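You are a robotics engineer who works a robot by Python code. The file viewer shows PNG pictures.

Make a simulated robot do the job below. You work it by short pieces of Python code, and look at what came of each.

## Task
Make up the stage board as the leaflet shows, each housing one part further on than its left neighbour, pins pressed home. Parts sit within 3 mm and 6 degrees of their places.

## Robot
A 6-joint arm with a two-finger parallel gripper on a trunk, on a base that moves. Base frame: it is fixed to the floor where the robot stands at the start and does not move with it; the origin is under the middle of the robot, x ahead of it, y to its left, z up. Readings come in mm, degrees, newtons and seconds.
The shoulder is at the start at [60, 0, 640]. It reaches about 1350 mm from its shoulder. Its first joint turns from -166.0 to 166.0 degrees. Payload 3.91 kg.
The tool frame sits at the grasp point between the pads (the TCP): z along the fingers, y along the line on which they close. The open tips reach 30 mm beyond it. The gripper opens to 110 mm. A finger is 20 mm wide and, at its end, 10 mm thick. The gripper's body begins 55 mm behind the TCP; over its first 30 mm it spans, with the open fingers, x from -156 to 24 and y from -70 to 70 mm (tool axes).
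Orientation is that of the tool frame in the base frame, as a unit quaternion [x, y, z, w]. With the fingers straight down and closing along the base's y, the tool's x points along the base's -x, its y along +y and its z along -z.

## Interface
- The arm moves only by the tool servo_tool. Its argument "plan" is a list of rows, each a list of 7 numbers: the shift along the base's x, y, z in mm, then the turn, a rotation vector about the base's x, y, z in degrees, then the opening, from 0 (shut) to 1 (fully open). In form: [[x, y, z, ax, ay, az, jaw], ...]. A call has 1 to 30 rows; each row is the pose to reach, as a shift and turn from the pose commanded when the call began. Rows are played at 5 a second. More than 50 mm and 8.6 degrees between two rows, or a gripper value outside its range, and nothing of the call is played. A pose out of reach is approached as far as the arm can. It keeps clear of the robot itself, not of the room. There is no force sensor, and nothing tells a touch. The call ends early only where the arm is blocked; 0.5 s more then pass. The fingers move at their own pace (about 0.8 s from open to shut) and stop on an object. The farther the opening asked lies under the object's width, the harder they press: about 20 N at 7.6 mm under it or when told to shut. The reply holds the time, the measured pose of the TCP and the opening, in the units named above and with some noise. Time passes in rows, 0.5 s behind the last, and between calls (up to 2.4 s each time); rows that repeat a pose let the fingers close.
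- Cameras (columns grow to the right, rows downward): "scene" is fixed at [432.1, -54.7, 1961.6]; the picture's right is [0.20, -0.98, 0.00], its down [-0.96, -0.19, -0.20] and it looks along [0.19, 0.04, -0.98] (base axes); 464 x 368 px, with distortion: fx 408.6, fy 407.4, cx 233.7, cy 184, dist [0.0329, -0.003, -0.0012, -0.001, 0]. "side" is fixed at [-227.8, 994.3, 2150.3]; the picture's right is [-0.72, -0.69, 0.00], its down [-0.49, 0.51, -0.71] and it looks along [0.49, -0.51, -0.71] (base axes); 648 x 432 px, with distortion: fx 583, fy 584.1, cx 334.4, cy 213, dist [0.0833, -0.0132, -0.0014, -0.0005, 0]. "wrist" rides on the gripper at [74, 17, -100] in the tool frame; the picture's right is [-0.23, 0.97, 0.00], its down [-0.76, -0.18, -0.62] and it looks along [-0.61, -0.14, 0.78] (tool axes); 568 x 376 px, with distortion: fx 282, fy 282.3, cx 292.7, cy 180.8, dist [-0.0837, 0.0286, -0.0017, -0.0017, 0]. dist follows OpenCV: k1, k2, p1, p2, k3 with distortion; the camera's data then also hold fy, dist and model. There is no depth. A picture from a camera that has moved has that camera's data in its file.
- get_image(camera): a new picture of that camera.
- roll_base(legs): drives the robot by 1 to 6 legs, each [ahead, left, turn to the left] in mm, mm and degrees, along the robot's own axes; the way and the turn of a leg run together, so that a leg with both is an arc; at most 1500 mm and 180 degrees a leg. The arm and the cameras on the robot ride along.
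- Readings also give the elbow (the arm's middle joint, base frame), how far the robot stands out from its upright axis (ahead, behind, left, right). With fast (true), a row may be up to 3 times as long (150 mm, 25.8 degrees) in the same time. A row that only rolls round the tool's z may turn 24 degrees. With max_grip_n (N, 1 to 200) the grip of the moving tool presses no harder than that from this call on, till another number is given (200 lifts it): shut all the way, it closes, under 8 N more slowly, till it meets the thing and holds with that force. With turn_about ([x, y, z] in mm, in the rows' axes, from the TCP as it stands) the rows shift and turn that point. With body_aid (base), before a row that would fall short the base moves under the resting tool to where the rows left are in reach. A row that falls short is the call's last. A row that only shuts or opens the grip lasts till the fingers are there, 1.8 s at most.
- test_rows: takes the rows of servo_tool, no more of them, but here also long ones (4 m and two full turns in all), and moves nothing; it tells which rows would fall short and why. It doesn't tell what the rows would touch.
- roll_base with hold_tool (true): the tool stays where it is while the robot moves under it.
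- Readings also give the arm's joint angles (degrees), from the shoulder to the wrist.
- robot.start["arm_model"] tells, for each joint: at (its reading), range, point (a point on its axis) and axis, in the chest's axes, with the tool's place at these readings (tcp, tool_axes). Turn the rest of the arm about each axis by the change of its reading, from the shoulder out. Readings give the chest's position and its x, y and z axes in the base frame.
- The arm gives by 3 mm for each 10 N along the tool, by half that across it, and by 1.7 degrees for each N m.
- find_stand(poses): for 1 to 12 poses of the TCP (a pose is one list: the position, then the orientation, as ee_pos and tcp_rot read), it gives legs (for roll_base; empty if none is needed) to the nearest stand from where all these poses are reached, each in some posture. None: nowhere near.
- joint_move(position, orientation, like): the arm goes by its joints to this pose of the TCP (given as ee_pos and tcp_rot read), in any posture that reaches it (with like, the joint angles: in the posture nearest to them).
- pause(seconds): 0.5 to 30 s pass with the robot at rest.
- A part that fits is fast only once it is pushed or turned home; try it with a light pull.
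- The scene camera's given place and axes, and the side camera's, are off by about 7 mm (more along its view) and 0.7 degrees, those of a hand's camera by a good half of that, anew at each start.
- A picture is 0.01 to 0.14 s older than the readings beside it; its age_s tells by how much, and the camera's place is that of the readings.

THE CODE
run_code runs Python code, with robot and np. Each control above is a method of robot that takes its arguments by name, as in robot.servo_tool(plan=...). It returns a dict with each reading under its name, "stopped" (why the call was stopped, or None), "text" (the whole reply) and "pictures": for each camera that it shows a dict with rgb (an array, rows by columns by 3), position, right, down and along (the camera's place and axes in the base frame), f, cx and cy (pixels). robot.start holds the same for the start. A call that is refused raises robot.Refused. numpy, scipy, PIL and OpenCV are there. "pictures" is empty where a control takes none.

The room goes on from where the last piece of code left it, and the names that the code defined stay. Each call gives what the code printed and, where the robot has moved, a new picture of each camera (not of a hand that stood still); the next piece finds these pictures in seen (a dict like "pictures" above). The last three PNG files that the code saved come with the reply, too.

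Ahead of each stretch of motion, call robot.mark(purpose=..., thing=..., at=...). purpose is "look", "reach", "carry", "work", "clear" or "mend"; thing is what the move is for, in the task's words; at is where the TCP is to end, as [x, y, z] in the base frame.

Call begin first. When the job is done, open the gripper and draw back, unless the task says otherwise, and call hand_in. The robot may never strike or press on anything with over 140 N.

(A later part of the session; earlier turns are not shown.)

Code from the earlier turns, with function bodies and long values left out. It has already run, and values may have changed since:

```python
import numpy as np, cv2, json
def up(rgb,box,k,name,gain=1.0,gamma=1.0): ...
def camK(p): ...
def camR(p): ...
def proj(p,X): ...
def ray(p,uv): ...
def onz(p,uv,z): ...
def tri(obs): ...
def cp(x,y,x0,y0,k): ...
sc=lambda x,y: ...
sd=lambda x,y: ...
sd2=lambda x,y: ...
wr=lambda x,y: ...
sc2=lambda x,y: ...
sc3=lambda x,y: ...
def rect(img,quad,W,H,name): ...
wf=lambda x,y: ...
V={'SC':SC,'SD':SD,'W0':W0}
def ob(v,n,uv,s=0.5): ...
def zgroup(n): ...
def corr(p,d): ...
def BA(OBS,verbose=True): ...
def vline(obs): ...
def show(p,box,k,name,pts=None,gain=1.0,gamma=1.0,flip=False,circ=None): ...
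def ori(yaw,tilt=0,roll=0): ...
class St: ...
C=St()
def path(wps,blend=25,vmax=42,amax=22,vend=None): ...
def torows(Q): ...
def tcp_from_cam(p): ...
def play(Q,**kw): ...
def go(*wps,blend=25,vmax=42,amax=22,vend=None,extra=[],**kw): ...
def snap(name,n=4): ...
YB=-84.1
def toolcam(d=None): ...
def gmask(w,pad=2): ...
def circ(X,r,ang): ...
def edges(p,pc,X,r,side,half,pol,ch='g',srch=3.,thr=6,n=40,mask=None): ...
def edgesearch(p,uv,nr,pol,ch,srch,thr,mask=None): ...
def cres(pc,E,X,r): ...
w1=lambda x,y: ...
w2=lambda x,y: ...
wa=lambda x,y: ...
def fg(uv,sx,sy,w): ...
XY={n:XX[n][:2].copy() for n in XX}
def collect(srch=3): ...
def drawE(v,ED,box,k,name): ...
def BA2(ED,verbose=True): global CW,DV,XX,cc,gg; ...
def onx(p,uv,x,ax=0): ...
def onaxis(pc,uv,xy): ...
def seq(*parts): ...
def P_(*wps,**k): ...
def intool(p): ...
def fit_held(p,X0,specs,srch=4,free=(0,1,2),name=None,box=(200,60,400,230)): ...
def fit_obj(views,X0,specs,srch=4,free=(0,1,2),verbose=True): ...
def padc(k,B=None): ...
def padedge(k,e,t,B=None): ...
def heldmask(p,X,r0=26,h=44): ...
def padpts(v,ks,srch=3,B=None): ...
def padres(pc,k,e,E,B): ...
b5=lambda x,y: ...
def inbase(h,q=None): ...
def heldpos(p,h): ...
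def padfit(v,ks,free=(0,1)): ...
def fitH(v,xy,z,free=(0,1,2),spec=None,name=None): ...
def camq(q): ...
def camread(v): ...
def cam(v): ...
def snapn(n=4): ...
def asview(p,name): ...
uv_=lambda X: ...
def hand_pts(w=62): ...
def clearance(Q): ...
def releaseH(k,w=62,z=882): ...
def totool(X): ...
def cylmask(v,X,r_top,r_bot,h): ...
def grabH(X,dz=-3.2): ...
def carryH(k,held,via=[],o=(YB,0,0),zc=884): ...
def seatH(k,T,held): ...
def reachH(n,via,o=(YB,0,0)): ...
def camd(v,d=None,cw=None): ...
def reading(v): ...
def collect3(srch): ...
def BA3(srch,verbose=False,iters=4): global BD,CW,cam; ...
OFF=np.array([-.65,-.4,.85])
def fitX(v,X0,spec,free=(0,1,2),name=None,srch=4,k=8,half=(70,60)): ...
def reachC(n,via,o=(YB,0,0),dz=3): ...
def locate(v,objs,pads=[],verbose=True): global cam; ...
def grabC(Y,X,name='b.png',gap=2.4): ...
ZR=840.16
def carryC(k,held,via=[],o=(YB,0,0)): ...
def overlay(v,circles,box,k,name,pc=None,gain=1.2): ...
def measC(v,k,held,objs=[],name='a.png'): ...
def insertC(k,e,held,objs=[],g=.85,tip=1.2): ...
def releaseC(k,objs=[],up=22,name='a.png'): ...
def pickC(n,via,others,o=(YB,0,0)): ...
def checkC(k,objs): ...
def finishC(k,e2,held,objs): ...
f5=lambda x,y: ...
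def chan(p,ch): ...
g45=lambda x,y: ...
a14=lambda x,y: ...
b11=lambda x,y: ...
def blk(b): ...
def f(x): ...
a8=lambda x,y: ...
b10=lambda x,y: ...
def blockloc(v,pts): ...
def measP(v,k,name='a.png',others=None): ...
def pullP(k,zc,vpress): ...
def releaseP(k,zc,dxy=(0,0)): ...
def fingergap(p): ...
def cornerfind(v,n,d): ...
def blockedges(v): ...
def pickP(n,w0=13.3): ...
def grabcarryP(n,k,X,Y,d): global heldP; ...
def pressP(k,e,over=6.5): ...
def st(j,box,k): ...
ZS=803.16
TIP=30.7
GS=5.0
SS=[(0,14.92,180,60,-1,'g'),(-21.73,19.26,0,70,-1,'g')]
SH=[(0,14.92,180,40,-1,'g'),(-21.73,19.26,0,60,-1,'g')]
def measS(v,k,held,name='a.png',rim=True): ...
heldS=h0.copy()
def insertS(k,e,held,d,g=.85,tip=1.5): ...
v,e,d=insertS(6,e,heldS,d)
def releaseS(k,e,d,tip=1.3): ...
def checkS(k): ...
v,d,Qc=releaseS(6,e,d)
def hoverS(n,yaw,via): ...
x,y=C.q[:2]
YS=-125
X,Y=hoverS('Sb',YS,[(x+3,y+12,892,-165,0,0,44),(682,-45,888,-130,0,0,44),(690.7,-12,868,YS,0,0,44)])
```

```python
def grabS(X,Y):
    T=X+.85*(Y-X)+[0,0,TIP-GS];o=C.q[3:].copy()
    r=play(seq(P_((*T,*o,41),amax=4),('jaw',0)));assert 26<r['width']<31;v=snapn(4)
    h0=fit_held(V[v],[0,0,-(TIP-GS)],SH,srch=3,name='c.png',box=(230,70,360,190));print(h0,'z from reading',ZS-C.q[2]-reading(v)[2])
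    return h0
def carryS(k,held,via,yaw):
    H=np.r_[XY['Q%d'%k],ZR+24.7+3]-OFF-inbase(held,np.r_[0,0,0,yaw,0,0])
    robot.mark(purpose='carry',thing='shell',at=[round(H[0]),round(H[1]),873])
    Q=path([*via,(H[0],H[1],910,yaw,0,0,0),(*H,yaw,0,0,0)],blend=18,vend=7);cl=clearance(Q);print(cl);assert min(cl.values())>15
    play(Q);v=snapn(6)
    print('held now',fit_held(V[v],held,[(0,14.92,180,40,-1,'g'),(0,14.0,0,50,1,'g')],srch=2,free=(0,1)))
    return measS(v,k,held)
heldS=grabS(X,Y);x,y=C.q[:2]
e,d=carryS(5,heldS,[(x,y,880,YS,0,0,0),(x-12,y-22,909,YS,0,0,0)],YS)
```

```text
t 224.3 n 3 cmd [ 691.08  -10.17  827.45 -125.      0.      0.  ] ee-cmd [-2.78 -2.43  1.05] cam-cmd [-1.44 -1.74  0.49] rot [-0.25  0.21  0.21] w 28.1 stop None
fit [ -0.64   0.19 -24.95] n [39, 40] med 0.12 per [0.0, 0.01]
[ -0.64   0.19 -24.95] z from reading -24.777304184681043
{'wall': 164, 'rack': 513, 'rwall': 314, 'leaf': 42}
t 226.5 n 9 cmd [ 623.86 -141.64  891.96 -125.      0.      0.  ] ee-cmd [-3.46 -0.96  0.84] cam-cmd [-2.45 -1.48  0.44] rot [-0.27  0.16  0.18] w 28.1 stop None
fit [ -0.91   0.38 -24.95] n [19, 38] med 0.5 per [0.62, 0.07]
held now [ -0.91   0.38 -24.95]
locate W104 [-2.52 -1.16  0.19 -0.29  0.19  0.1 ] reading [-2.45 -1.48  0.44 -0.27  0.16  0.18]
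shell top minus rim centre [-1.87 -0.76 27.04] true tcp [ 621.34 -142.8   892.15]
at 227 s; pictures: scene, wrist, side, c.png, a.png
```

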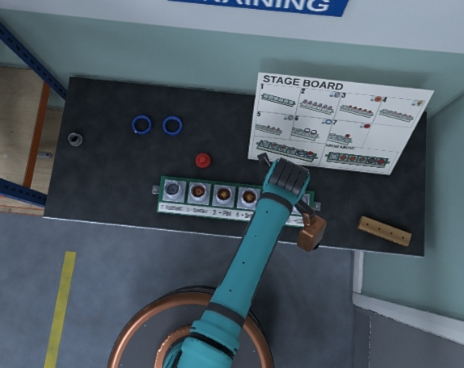

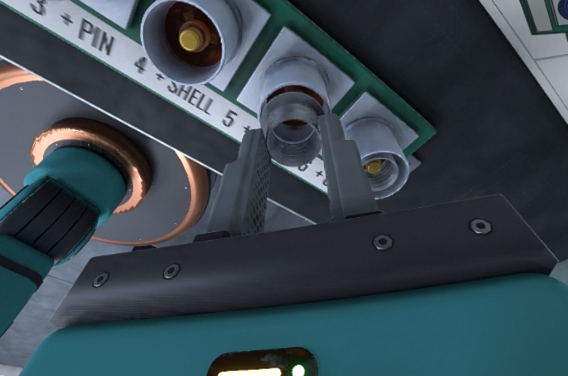

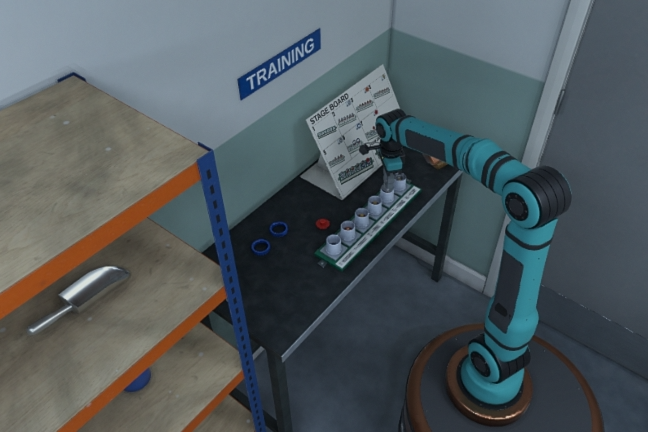

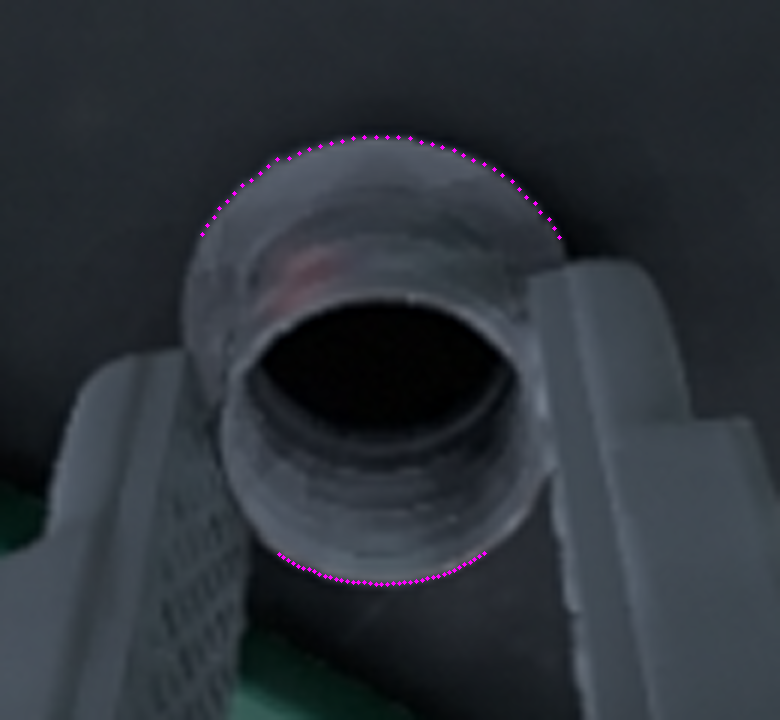

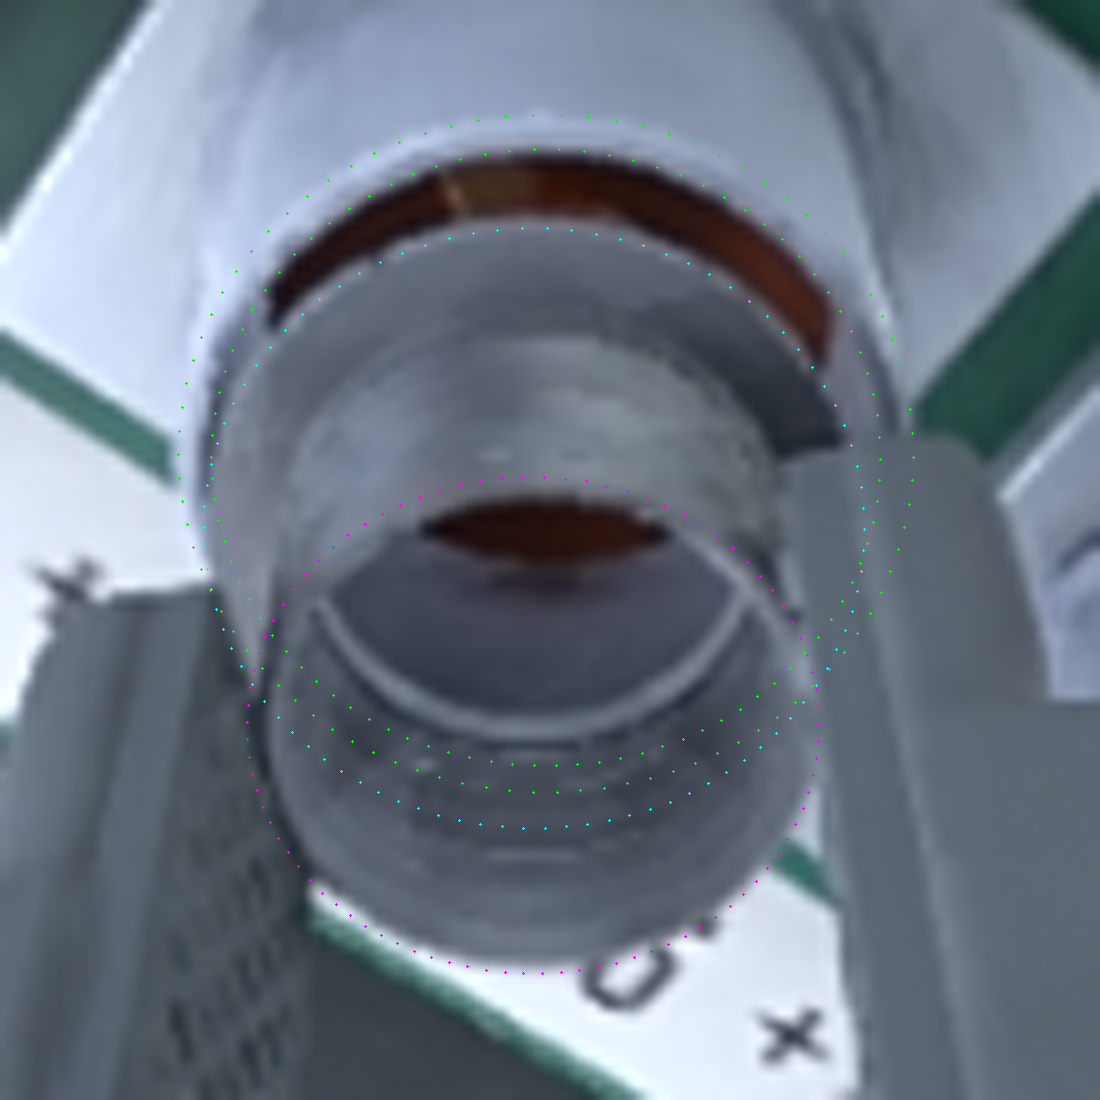

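```python
v,e,d=insertS(5,e,heldS,d,g=.9)
```

```text
t 228.1 n 6 cmd [ 625.54 -140.96  872.17 -125.      0.      0.  ] ee-cmd [-1.64 -0.74  0.43] cam-cmd [-1.77 -1.24  1.9 ] rot [-0.23  0.27  0.23] w 28.1 stop None
locate W105 [-0.78 -0.46  1.23 -0.28  0.23  0.1 ] reading [-1.77 -1.24  1.9  -0.23  0.27  0.23]
shell top minus rim centre [1.56 0.62 8.29] true tcp [ 624.77 -141.42  873.4 ]
at 228 s; pictures: scene, wrist, side, b.png
```

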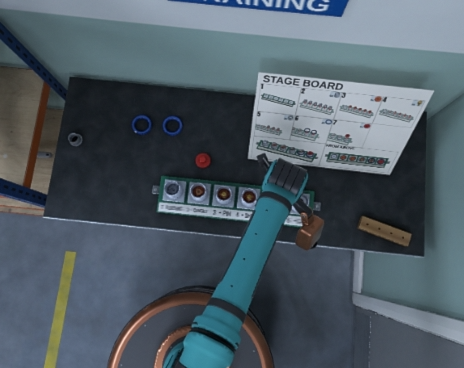

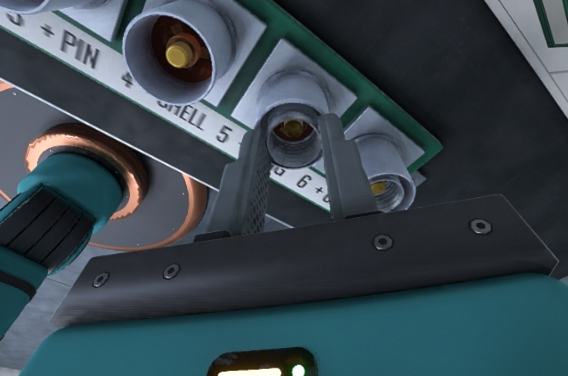

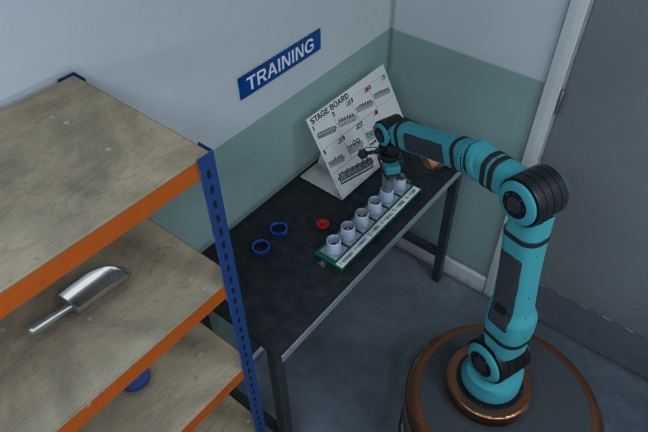

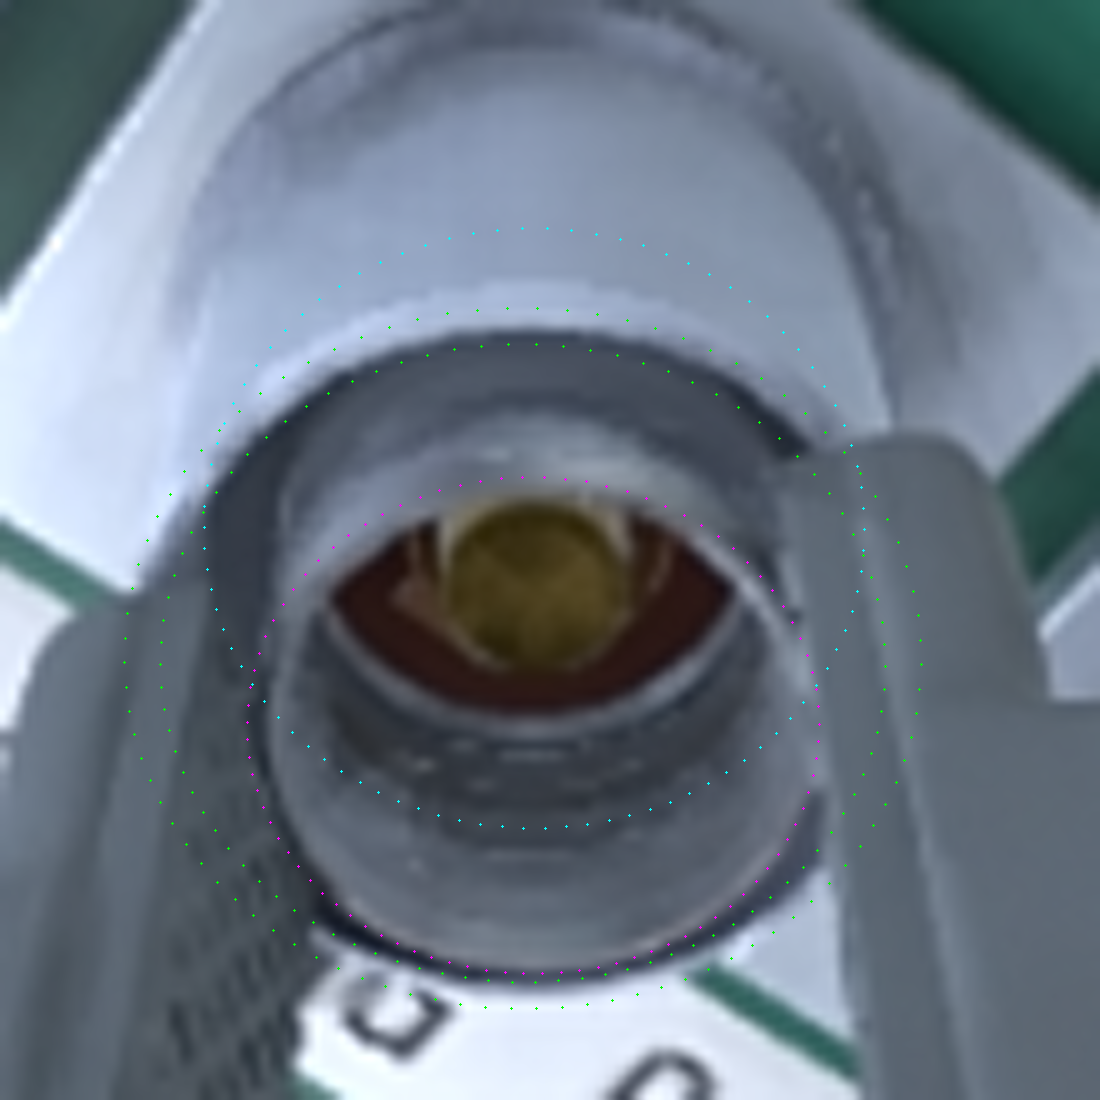

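```python
v,d,Qc=releaseS(5,e,d)
```

```text
t 229.9 n 4 cmd [ 624.61 -141.33  878.93 -125.      0.      0.  ] ee-cmd [-2.91 -1.37  1.67] cam-cmd [-1.4  -0.41  0.03] rot [-0.03 -0.27  0.12] w 44.2 stop None
locate W106 [-0.86 -0.76  1.4  -0.16 -0.15  0.07] reading [-1.4  -0.41  0.03 -0.03 -0.27  0.12]
fit [ 623.65 -141.81  838.76] n [40] med 0.12 per [-0.0]
rim-map [ 0.1  -0.12] rel pad [0.33 0.5 ]
at 230 s; pictures: scene, wrist, side, b.png
```

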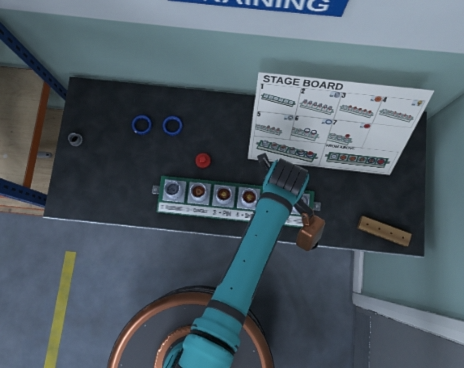

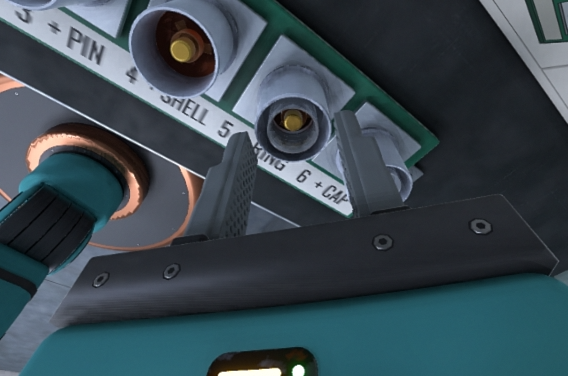

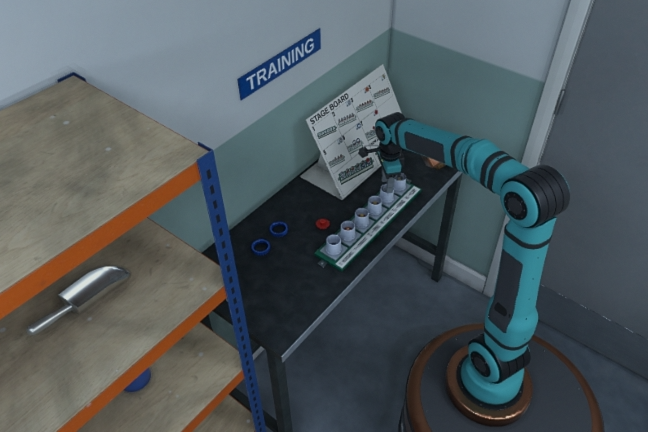

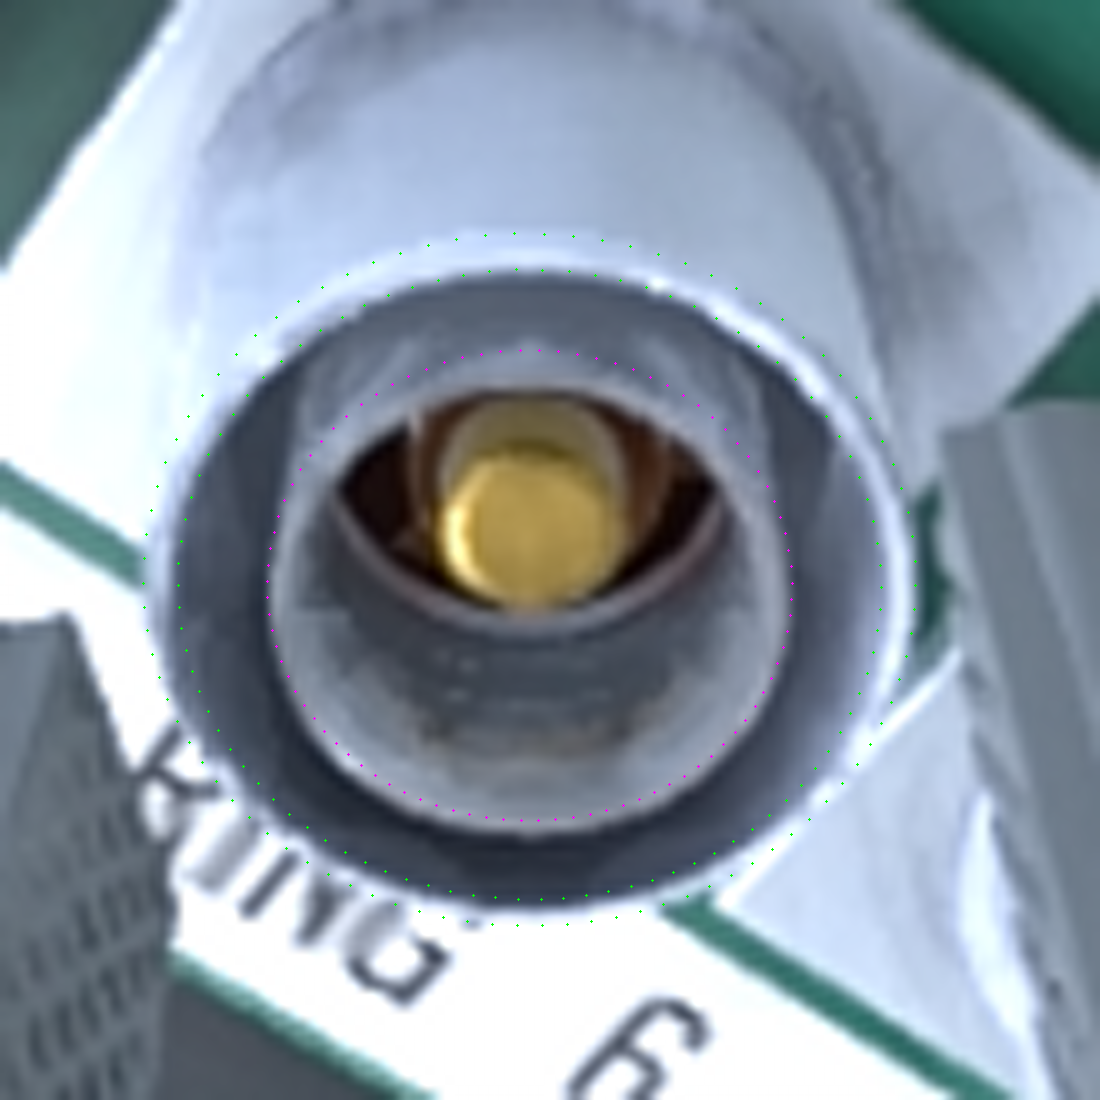

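```python
XY['Q5']=Qc[:2]+d[:2]
for yw in(-170,-160,-150,-140,-125,-100,-84,-70,-60,-50,-40,-30):
    print(yw,clearance([np.array([687,469.5,z,yw,0,0,44]) for z in(828,860,900)]),clearance([np.array([615,-72,873,yw,0,0,44])])['leaf'])
```

```text
-170 {'wall': 112, 'rack': 43, 'rwall': 997, 'leaf': 458} 123
-160 {'wall': 110, 'rack': 45, 'rwall': 985, 'leaf': 446} 121
-150 {'wall': 110, 'rack': 44, 'rwall': 961, 'leaf': 422} 118
-140 {'wall': 112, 'rack': 45, 'rwall': 940, 'leaf': 401} 114
-125 {'wall': 121, 'rack': 35, 'rwall': 916, 'leaf': 377} 110
-100 {'wall': 147, 'rack': 14, 'rwall': 898, 'leaf': 359} 108
-84 {'wall': 147, 'rack': 9, 'rwall': 901, 'leaf': 362} 109
-70 {'wall': 136, 'rack': 7, 'rwall': 889, 'leaf': 350} 108
-60 {'wall': 112, 'rack': 6, 'rwall': 886, 'leaf': 347} 96
-50 {'wall': 91, 'rack': 9, 'rwall': 889, 'leaf': 350} 78
-40 {'wall': 74, 'rack': 14, 'rwall': 897, 'leaf': 358} 63
-30 {'wall': 61, 'rack': 22, 'rwall': 909, 'leaf': 370} 52
at 230 s; pictures: none, as the robot has not moved
```

```python
x,y=C.q[:2]
X,Y=hoverS('Sa',YS,[(x+1,y+15,893,YS,0,0,44),(660,190,893,YS,0,0,44),(686,455,868,YS,0,0,44)])
```

```text
{'wall': 121, 'rack': 35, 'rwall': 323, 'leaf': 89}
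t 234.6 n 19 cmd [ 687.02  469.46  831.01 -125.      0.      0.  ] ee-cmd [-0.72  0.14  0.09] cam-cmd [-0.16 -0.52  0.12] rot [-0.11  0.03  0.1 ] w 44.2 stop None
fit [686.14 468.26 803.56] n [40, 40] med 0.13 per [-0.01, -0.01]
seen-map [-0.88 -1.2   1.25] reading [-0.16 -0.52  0.12 -0.11  0.03  0.1 ]
fit [685.92 468.07 803.04] n [40, 40] med 0.12 per [0.12, 0.13]
[-1.1  -1.39  0.73]
at 235 s; pictures: scene, wrist, side, c.png
```

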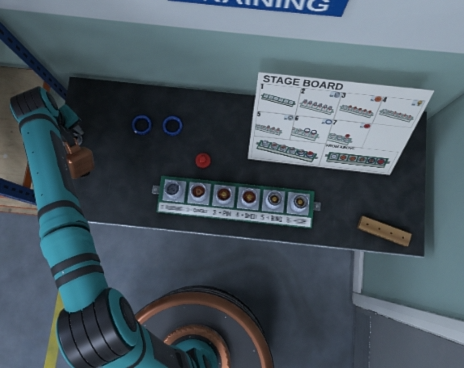

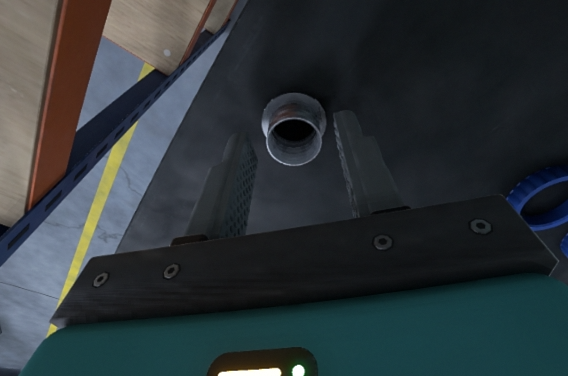

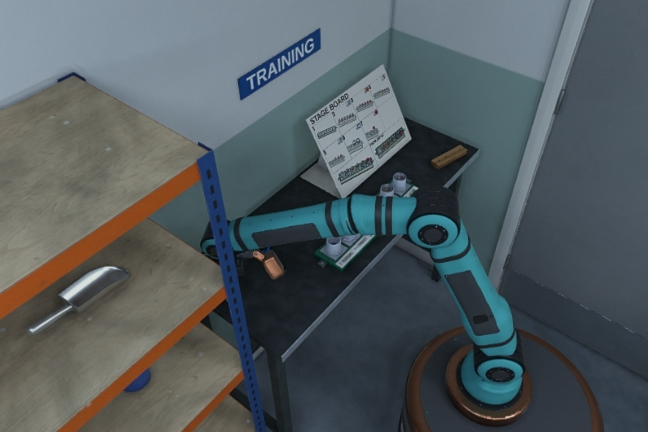

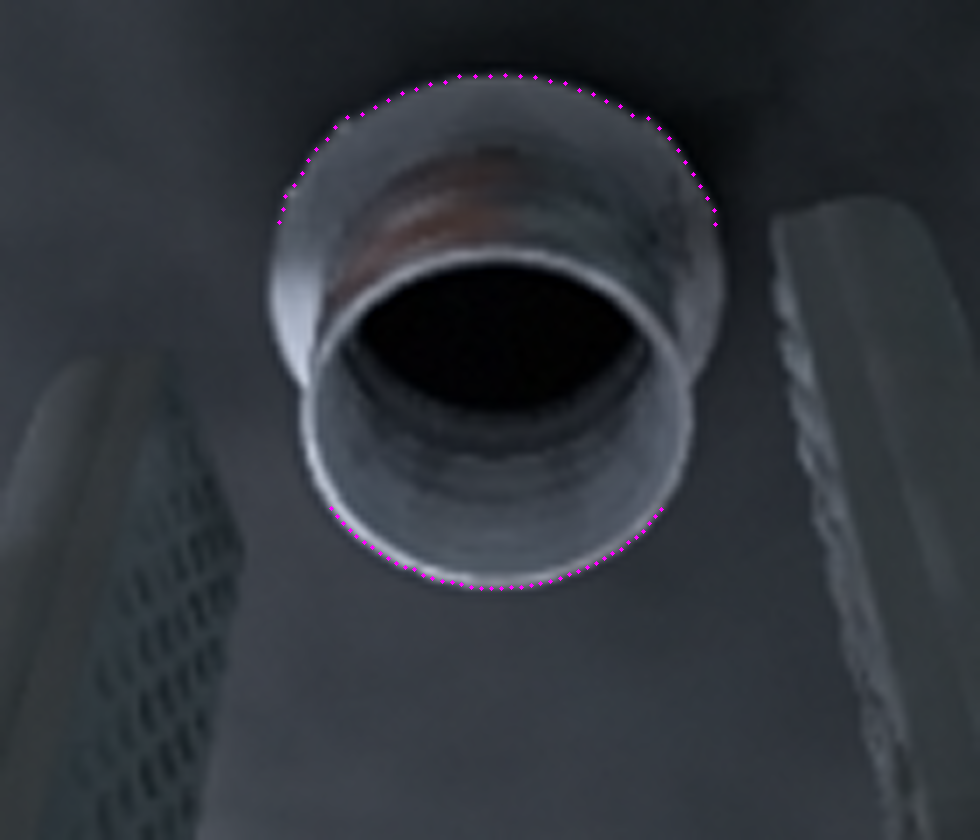

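```python
heldS=grabS(X,Y);x,y=C.q[:2]
e,d=carryS(4,heldS,[(x,y-2,862,YS,0,0,0),(x-20,y-150,900,YS+8,0,0,0),(635,120,910,-95,0,0,0)],YB)
```

```text
t 235.6 n 2 cmd [ 686.18  468.36  828.85 -125.      0.      0.  ] ee-cmd [-0.68 -1.86  1.05] cam-cmd [ 0.86 -0.44  0.79] rot [ 0.16 -0.12  0.1 ] w 28.5 stop None
fit [ -0.22  -0.13 -26.11] n [40, 40] med 0.12 per [0.0, -0.0]
[ -0.22  -0.13 -26.11] z from reading -26.477718219994244
{'wall': 122, 'rack': 37, 'rwall': 369, 'leaf': 125}
t 240.3 n 18 cmd [615.34 -71.45 893.12 -84.1    0.     0.  ] ee-cmd [-1.54  0.05  3.68] cam-cmd [-1.24  0.35  3.52] rot [ 0.07  0.18 -0.22] w 28.5 stop None
fit [ -0.56   0.28 -26.11] n [40] med 0.32 per [0.01]
held now [ -0.56   0.28 -26.11]
locate W109 [-1.03  0.2   2.81  0.09  0.08 -0.11] reading [-1.24  0.35  3.52  0.07  0.18 -0.22]
shell top minus rim centre [-0.38  0.6  29.66] true tcp [614.32 -71.26 895.93]
at 240 s; pictures: scene, wrist, side, c.png, a.png
```

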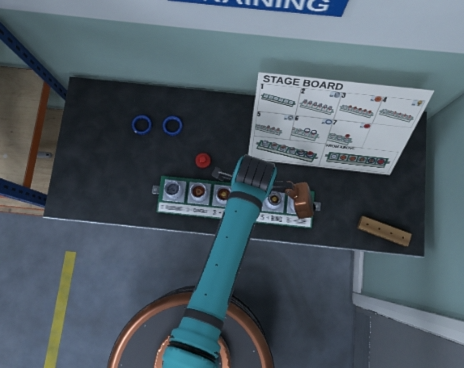

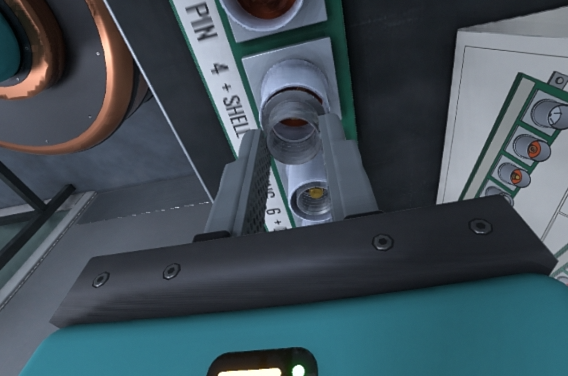

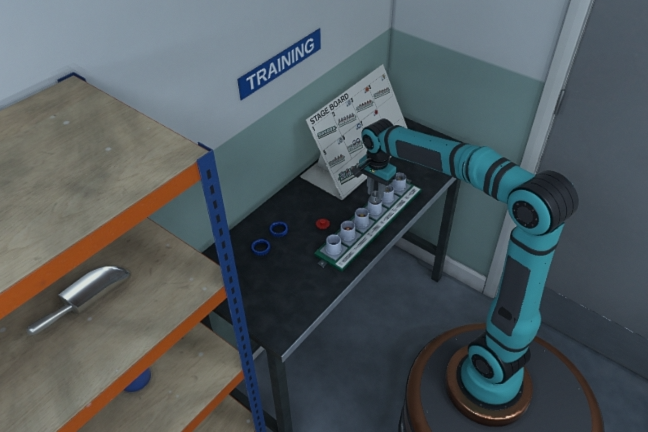

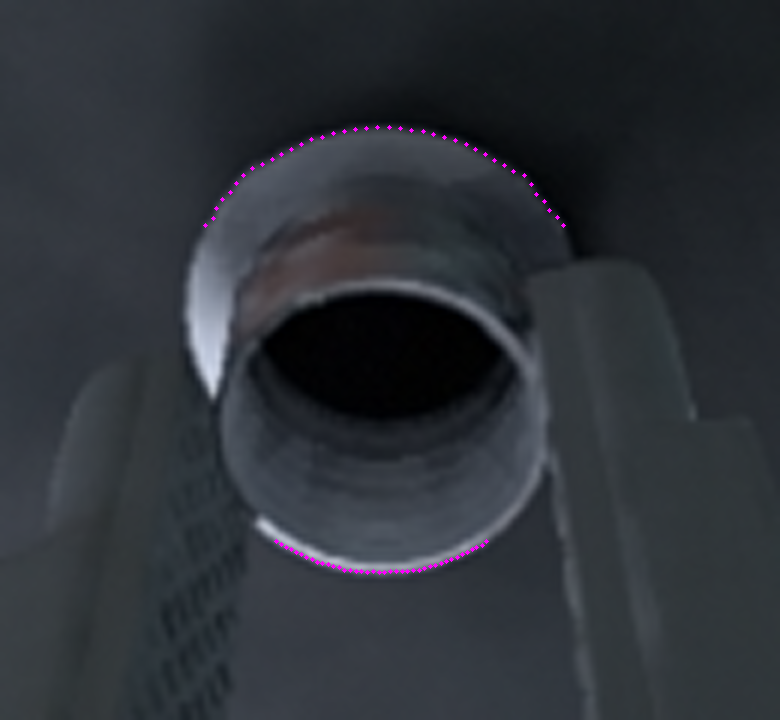

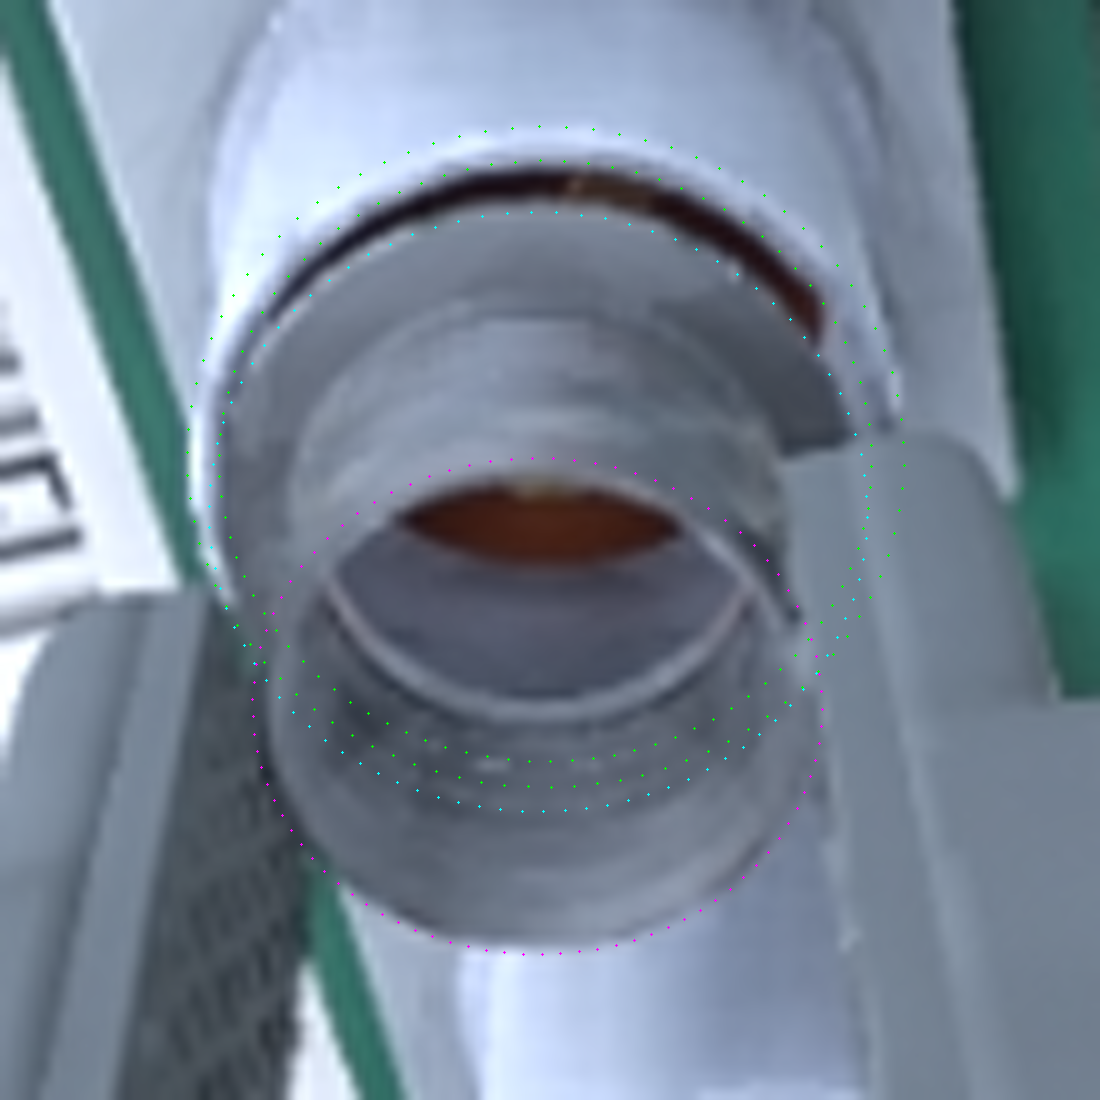

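```python
d[2]=1.7
v,e,d=insertS(4,e,heldS,d,g=.8)
```

```text
t 241.8 n 6 cmd [615.64 -71.93 870.66 -84.1    0.     0.  ] ee-cmd [-3.24  0.13  2.44] cam-cmd [-1.39 -0.55  1.48] rot [ 0.14  0.15 -0.14] w 28.5 stop None
locate W110 [-1.72 -0.36  1.85  0.13  0.06 -0.06] reading [-1.39 -0.55  1.48  0.14  0.15 -0.14]
shell top minus rim centre [-0.76 -0.43  6.24] true tcp [613.93 -72.28 872.51]
at 242 s; pictures: scene, wrist, side, b.png
```

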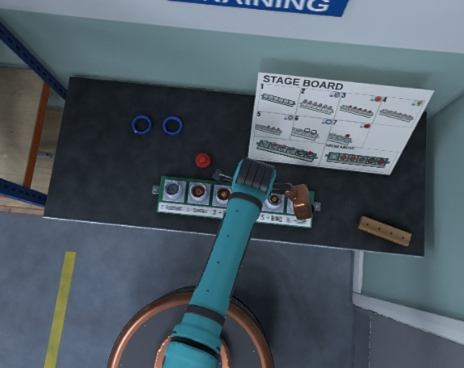

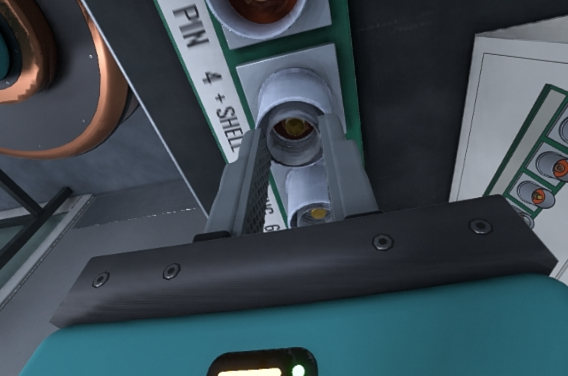

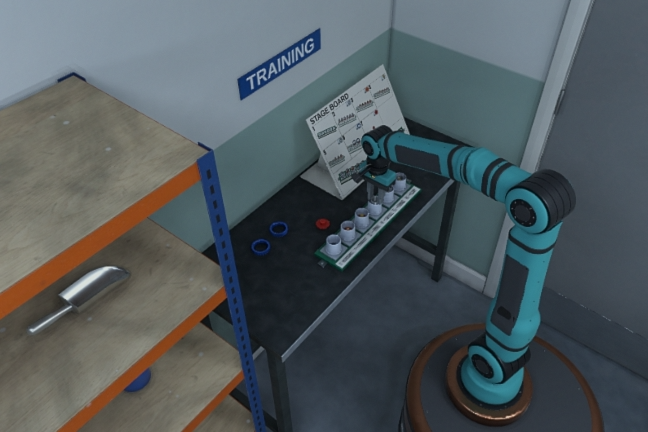

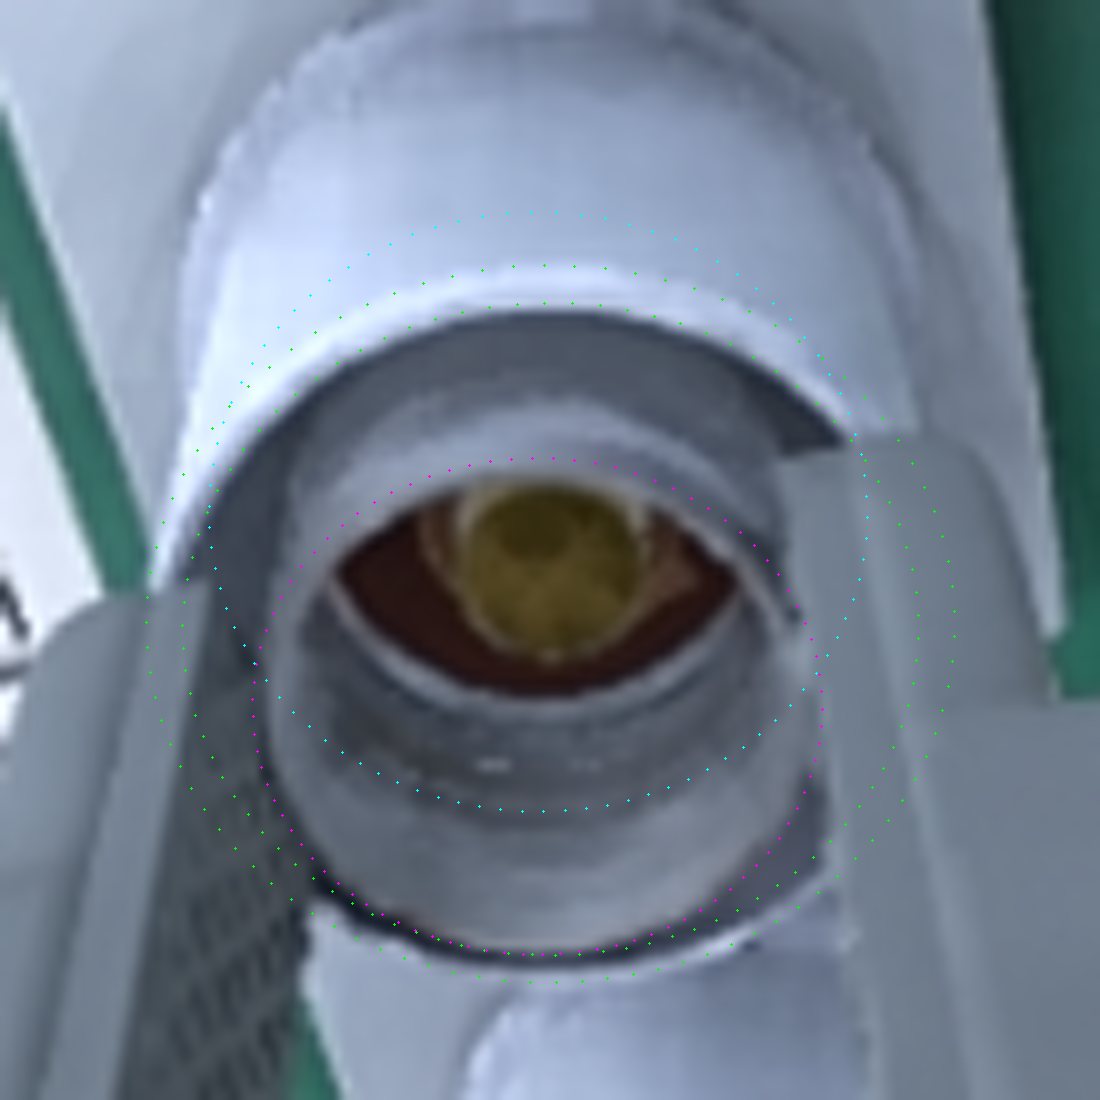

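```python
v,d,Qc=releaseS(4,e,d,tip=1.6)
```

```text
t 243.4 n 4 cmd [616.1  -71.67 878.61 -84.1    0.     0.  ] ee-cmd [-1.   -2.03  1.09] cam-cmd [-0.4  -1.31  0.62] rot [ 0.15  0.14 -0.12] w 43.3 stop None
locate W111 [-0.64 -1.04  0.85  0.09  0.03 -0.1 ] reading [-0.4  -1.31  0.62  0.15  0.14 -0.12]
fit [615.38 -71.26 839.31] n [40] med 0.12 per [-0.0]
rim-map [-0.11 -0.24] rel pad [-0.37 -0.97]
at 243 s; pictures: scene, wrist, side, b.png
```

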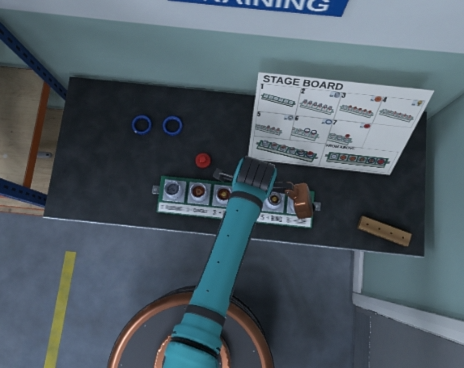

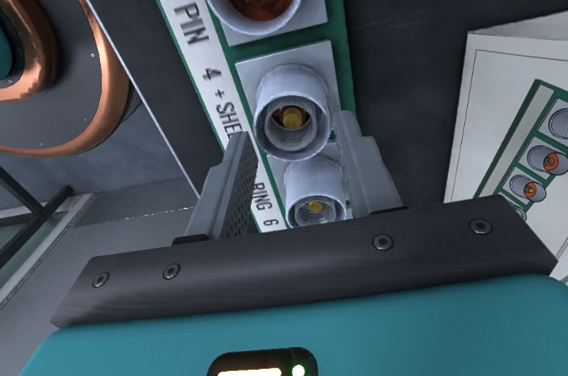

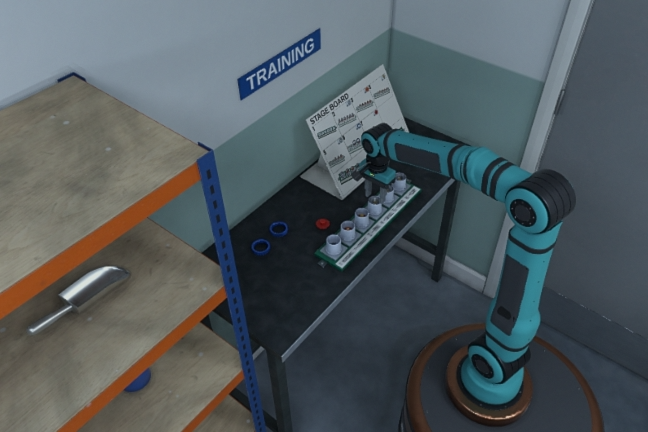

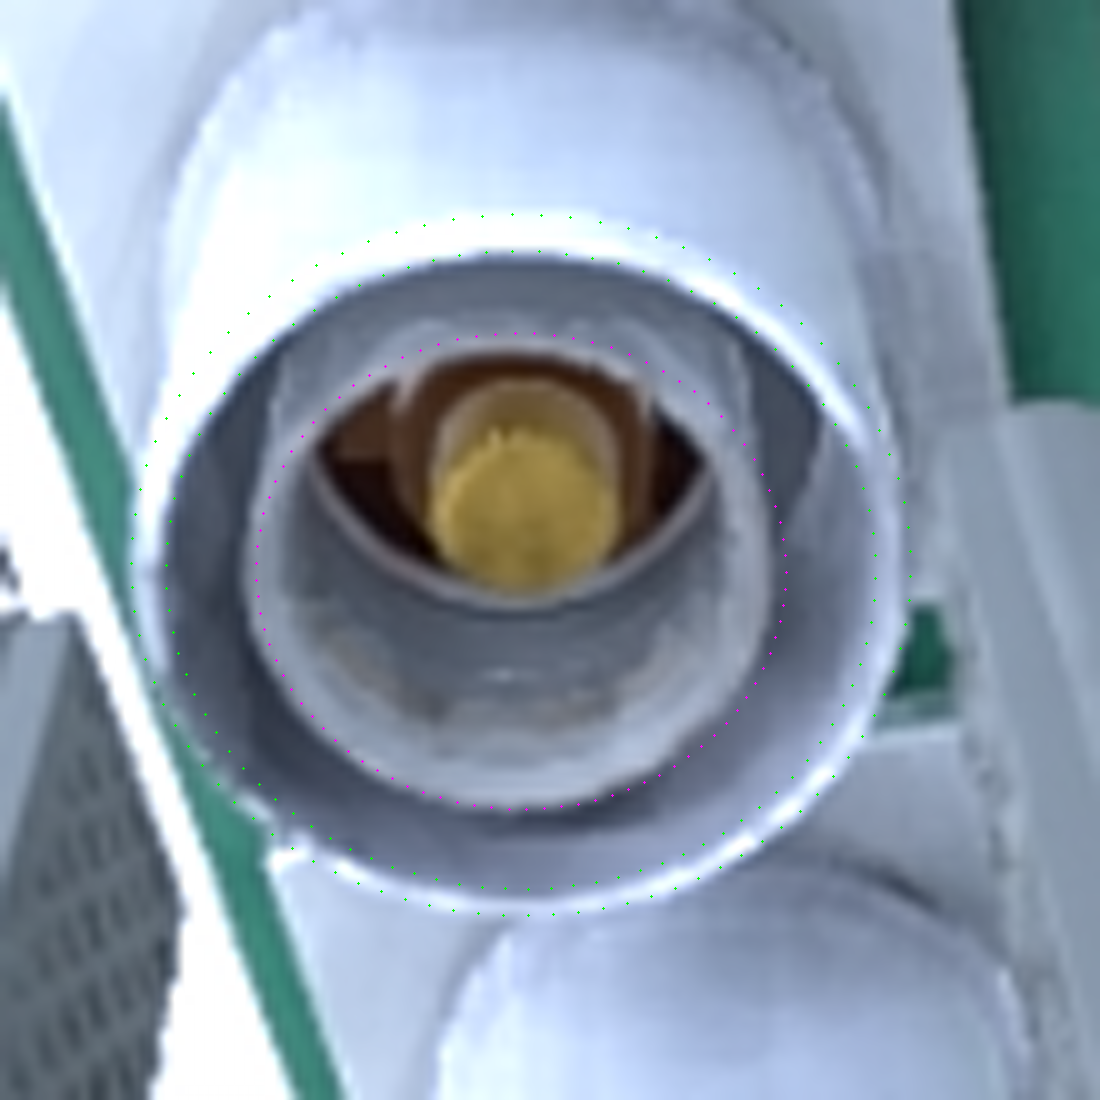

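```python
XY['Q4']=Qc[:2]+d[:2]
ZG=789.86;GR=8.5
RS=[(0,28.17,180,50,-1,'B'),(0,23.08,0,60,1,'B'),(-11.52,28.15,0,55,-1,'B')]
def hoverR(n,via):
    X=np.r_[XY[n],ZG]-OFF;T=X+[0,0,TIP-GR]
    robot.mark(purpose='reach',thing='ring',at=[round(a) for a in T])
    Q=path([*via,(T[0],T[1],T[2]+26,YB,0,0,72),(T[0],T[1],T[2]+4,YB,0,0,72)],blend=20,vend=8);cl=clearance(Q);print(cl);assert min(cl.values())>15
    play(Q);v=snapn(4)
    Y=fitX(v,X,RS,name='c.png',srch=4,k=6,half=(90,70));rd=reading(v);print('seen-map',Y-X,'reading',rd)
    Y2=fitX(v,np.r_[Y[:2],ZG-rd[2]],RS,free=(0,1));print(Y2-X)
    return X,.5*(Y+Y2)
x,y=C.q[:2]
X,Y=hoverR('Rb',[(x+6,y+12,891,YB,0,0,48),(700,70,886,YB,0,0,64),(785,190,858,YB,0,0,72)])
```

```text
{'wall': 78, 'rack': 290, 'rwall': 377, 'leaf': 28}
t 247.3 n 12 cmd [788.68 196.66 815.21 -84.1    0.     0.  ] ee-cmd [-0.28 -1.16 -0.21] cam-cmd [-0.81 -2.27 -0.17] rot [-0.02  0.07  0.07] w 71.6 stop None
fit [788.16 197.16 789.8 ] n [40, 40, 40] med 0.25 per [-0.01, -0.13, 0.13]
seen-map [-0.52  0.5   0.79] reading [-0.81 -2.27 -0.17 -0.02  0.07  0.07]
fit [788.15 197.28 790.03] n [40, 40, 40] med 0.24 per [-0.12, -0.14, -0.01]
[-0.53  0.61  1.02]
at 247 s; pictures: scene, wrist, side, c.png
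```

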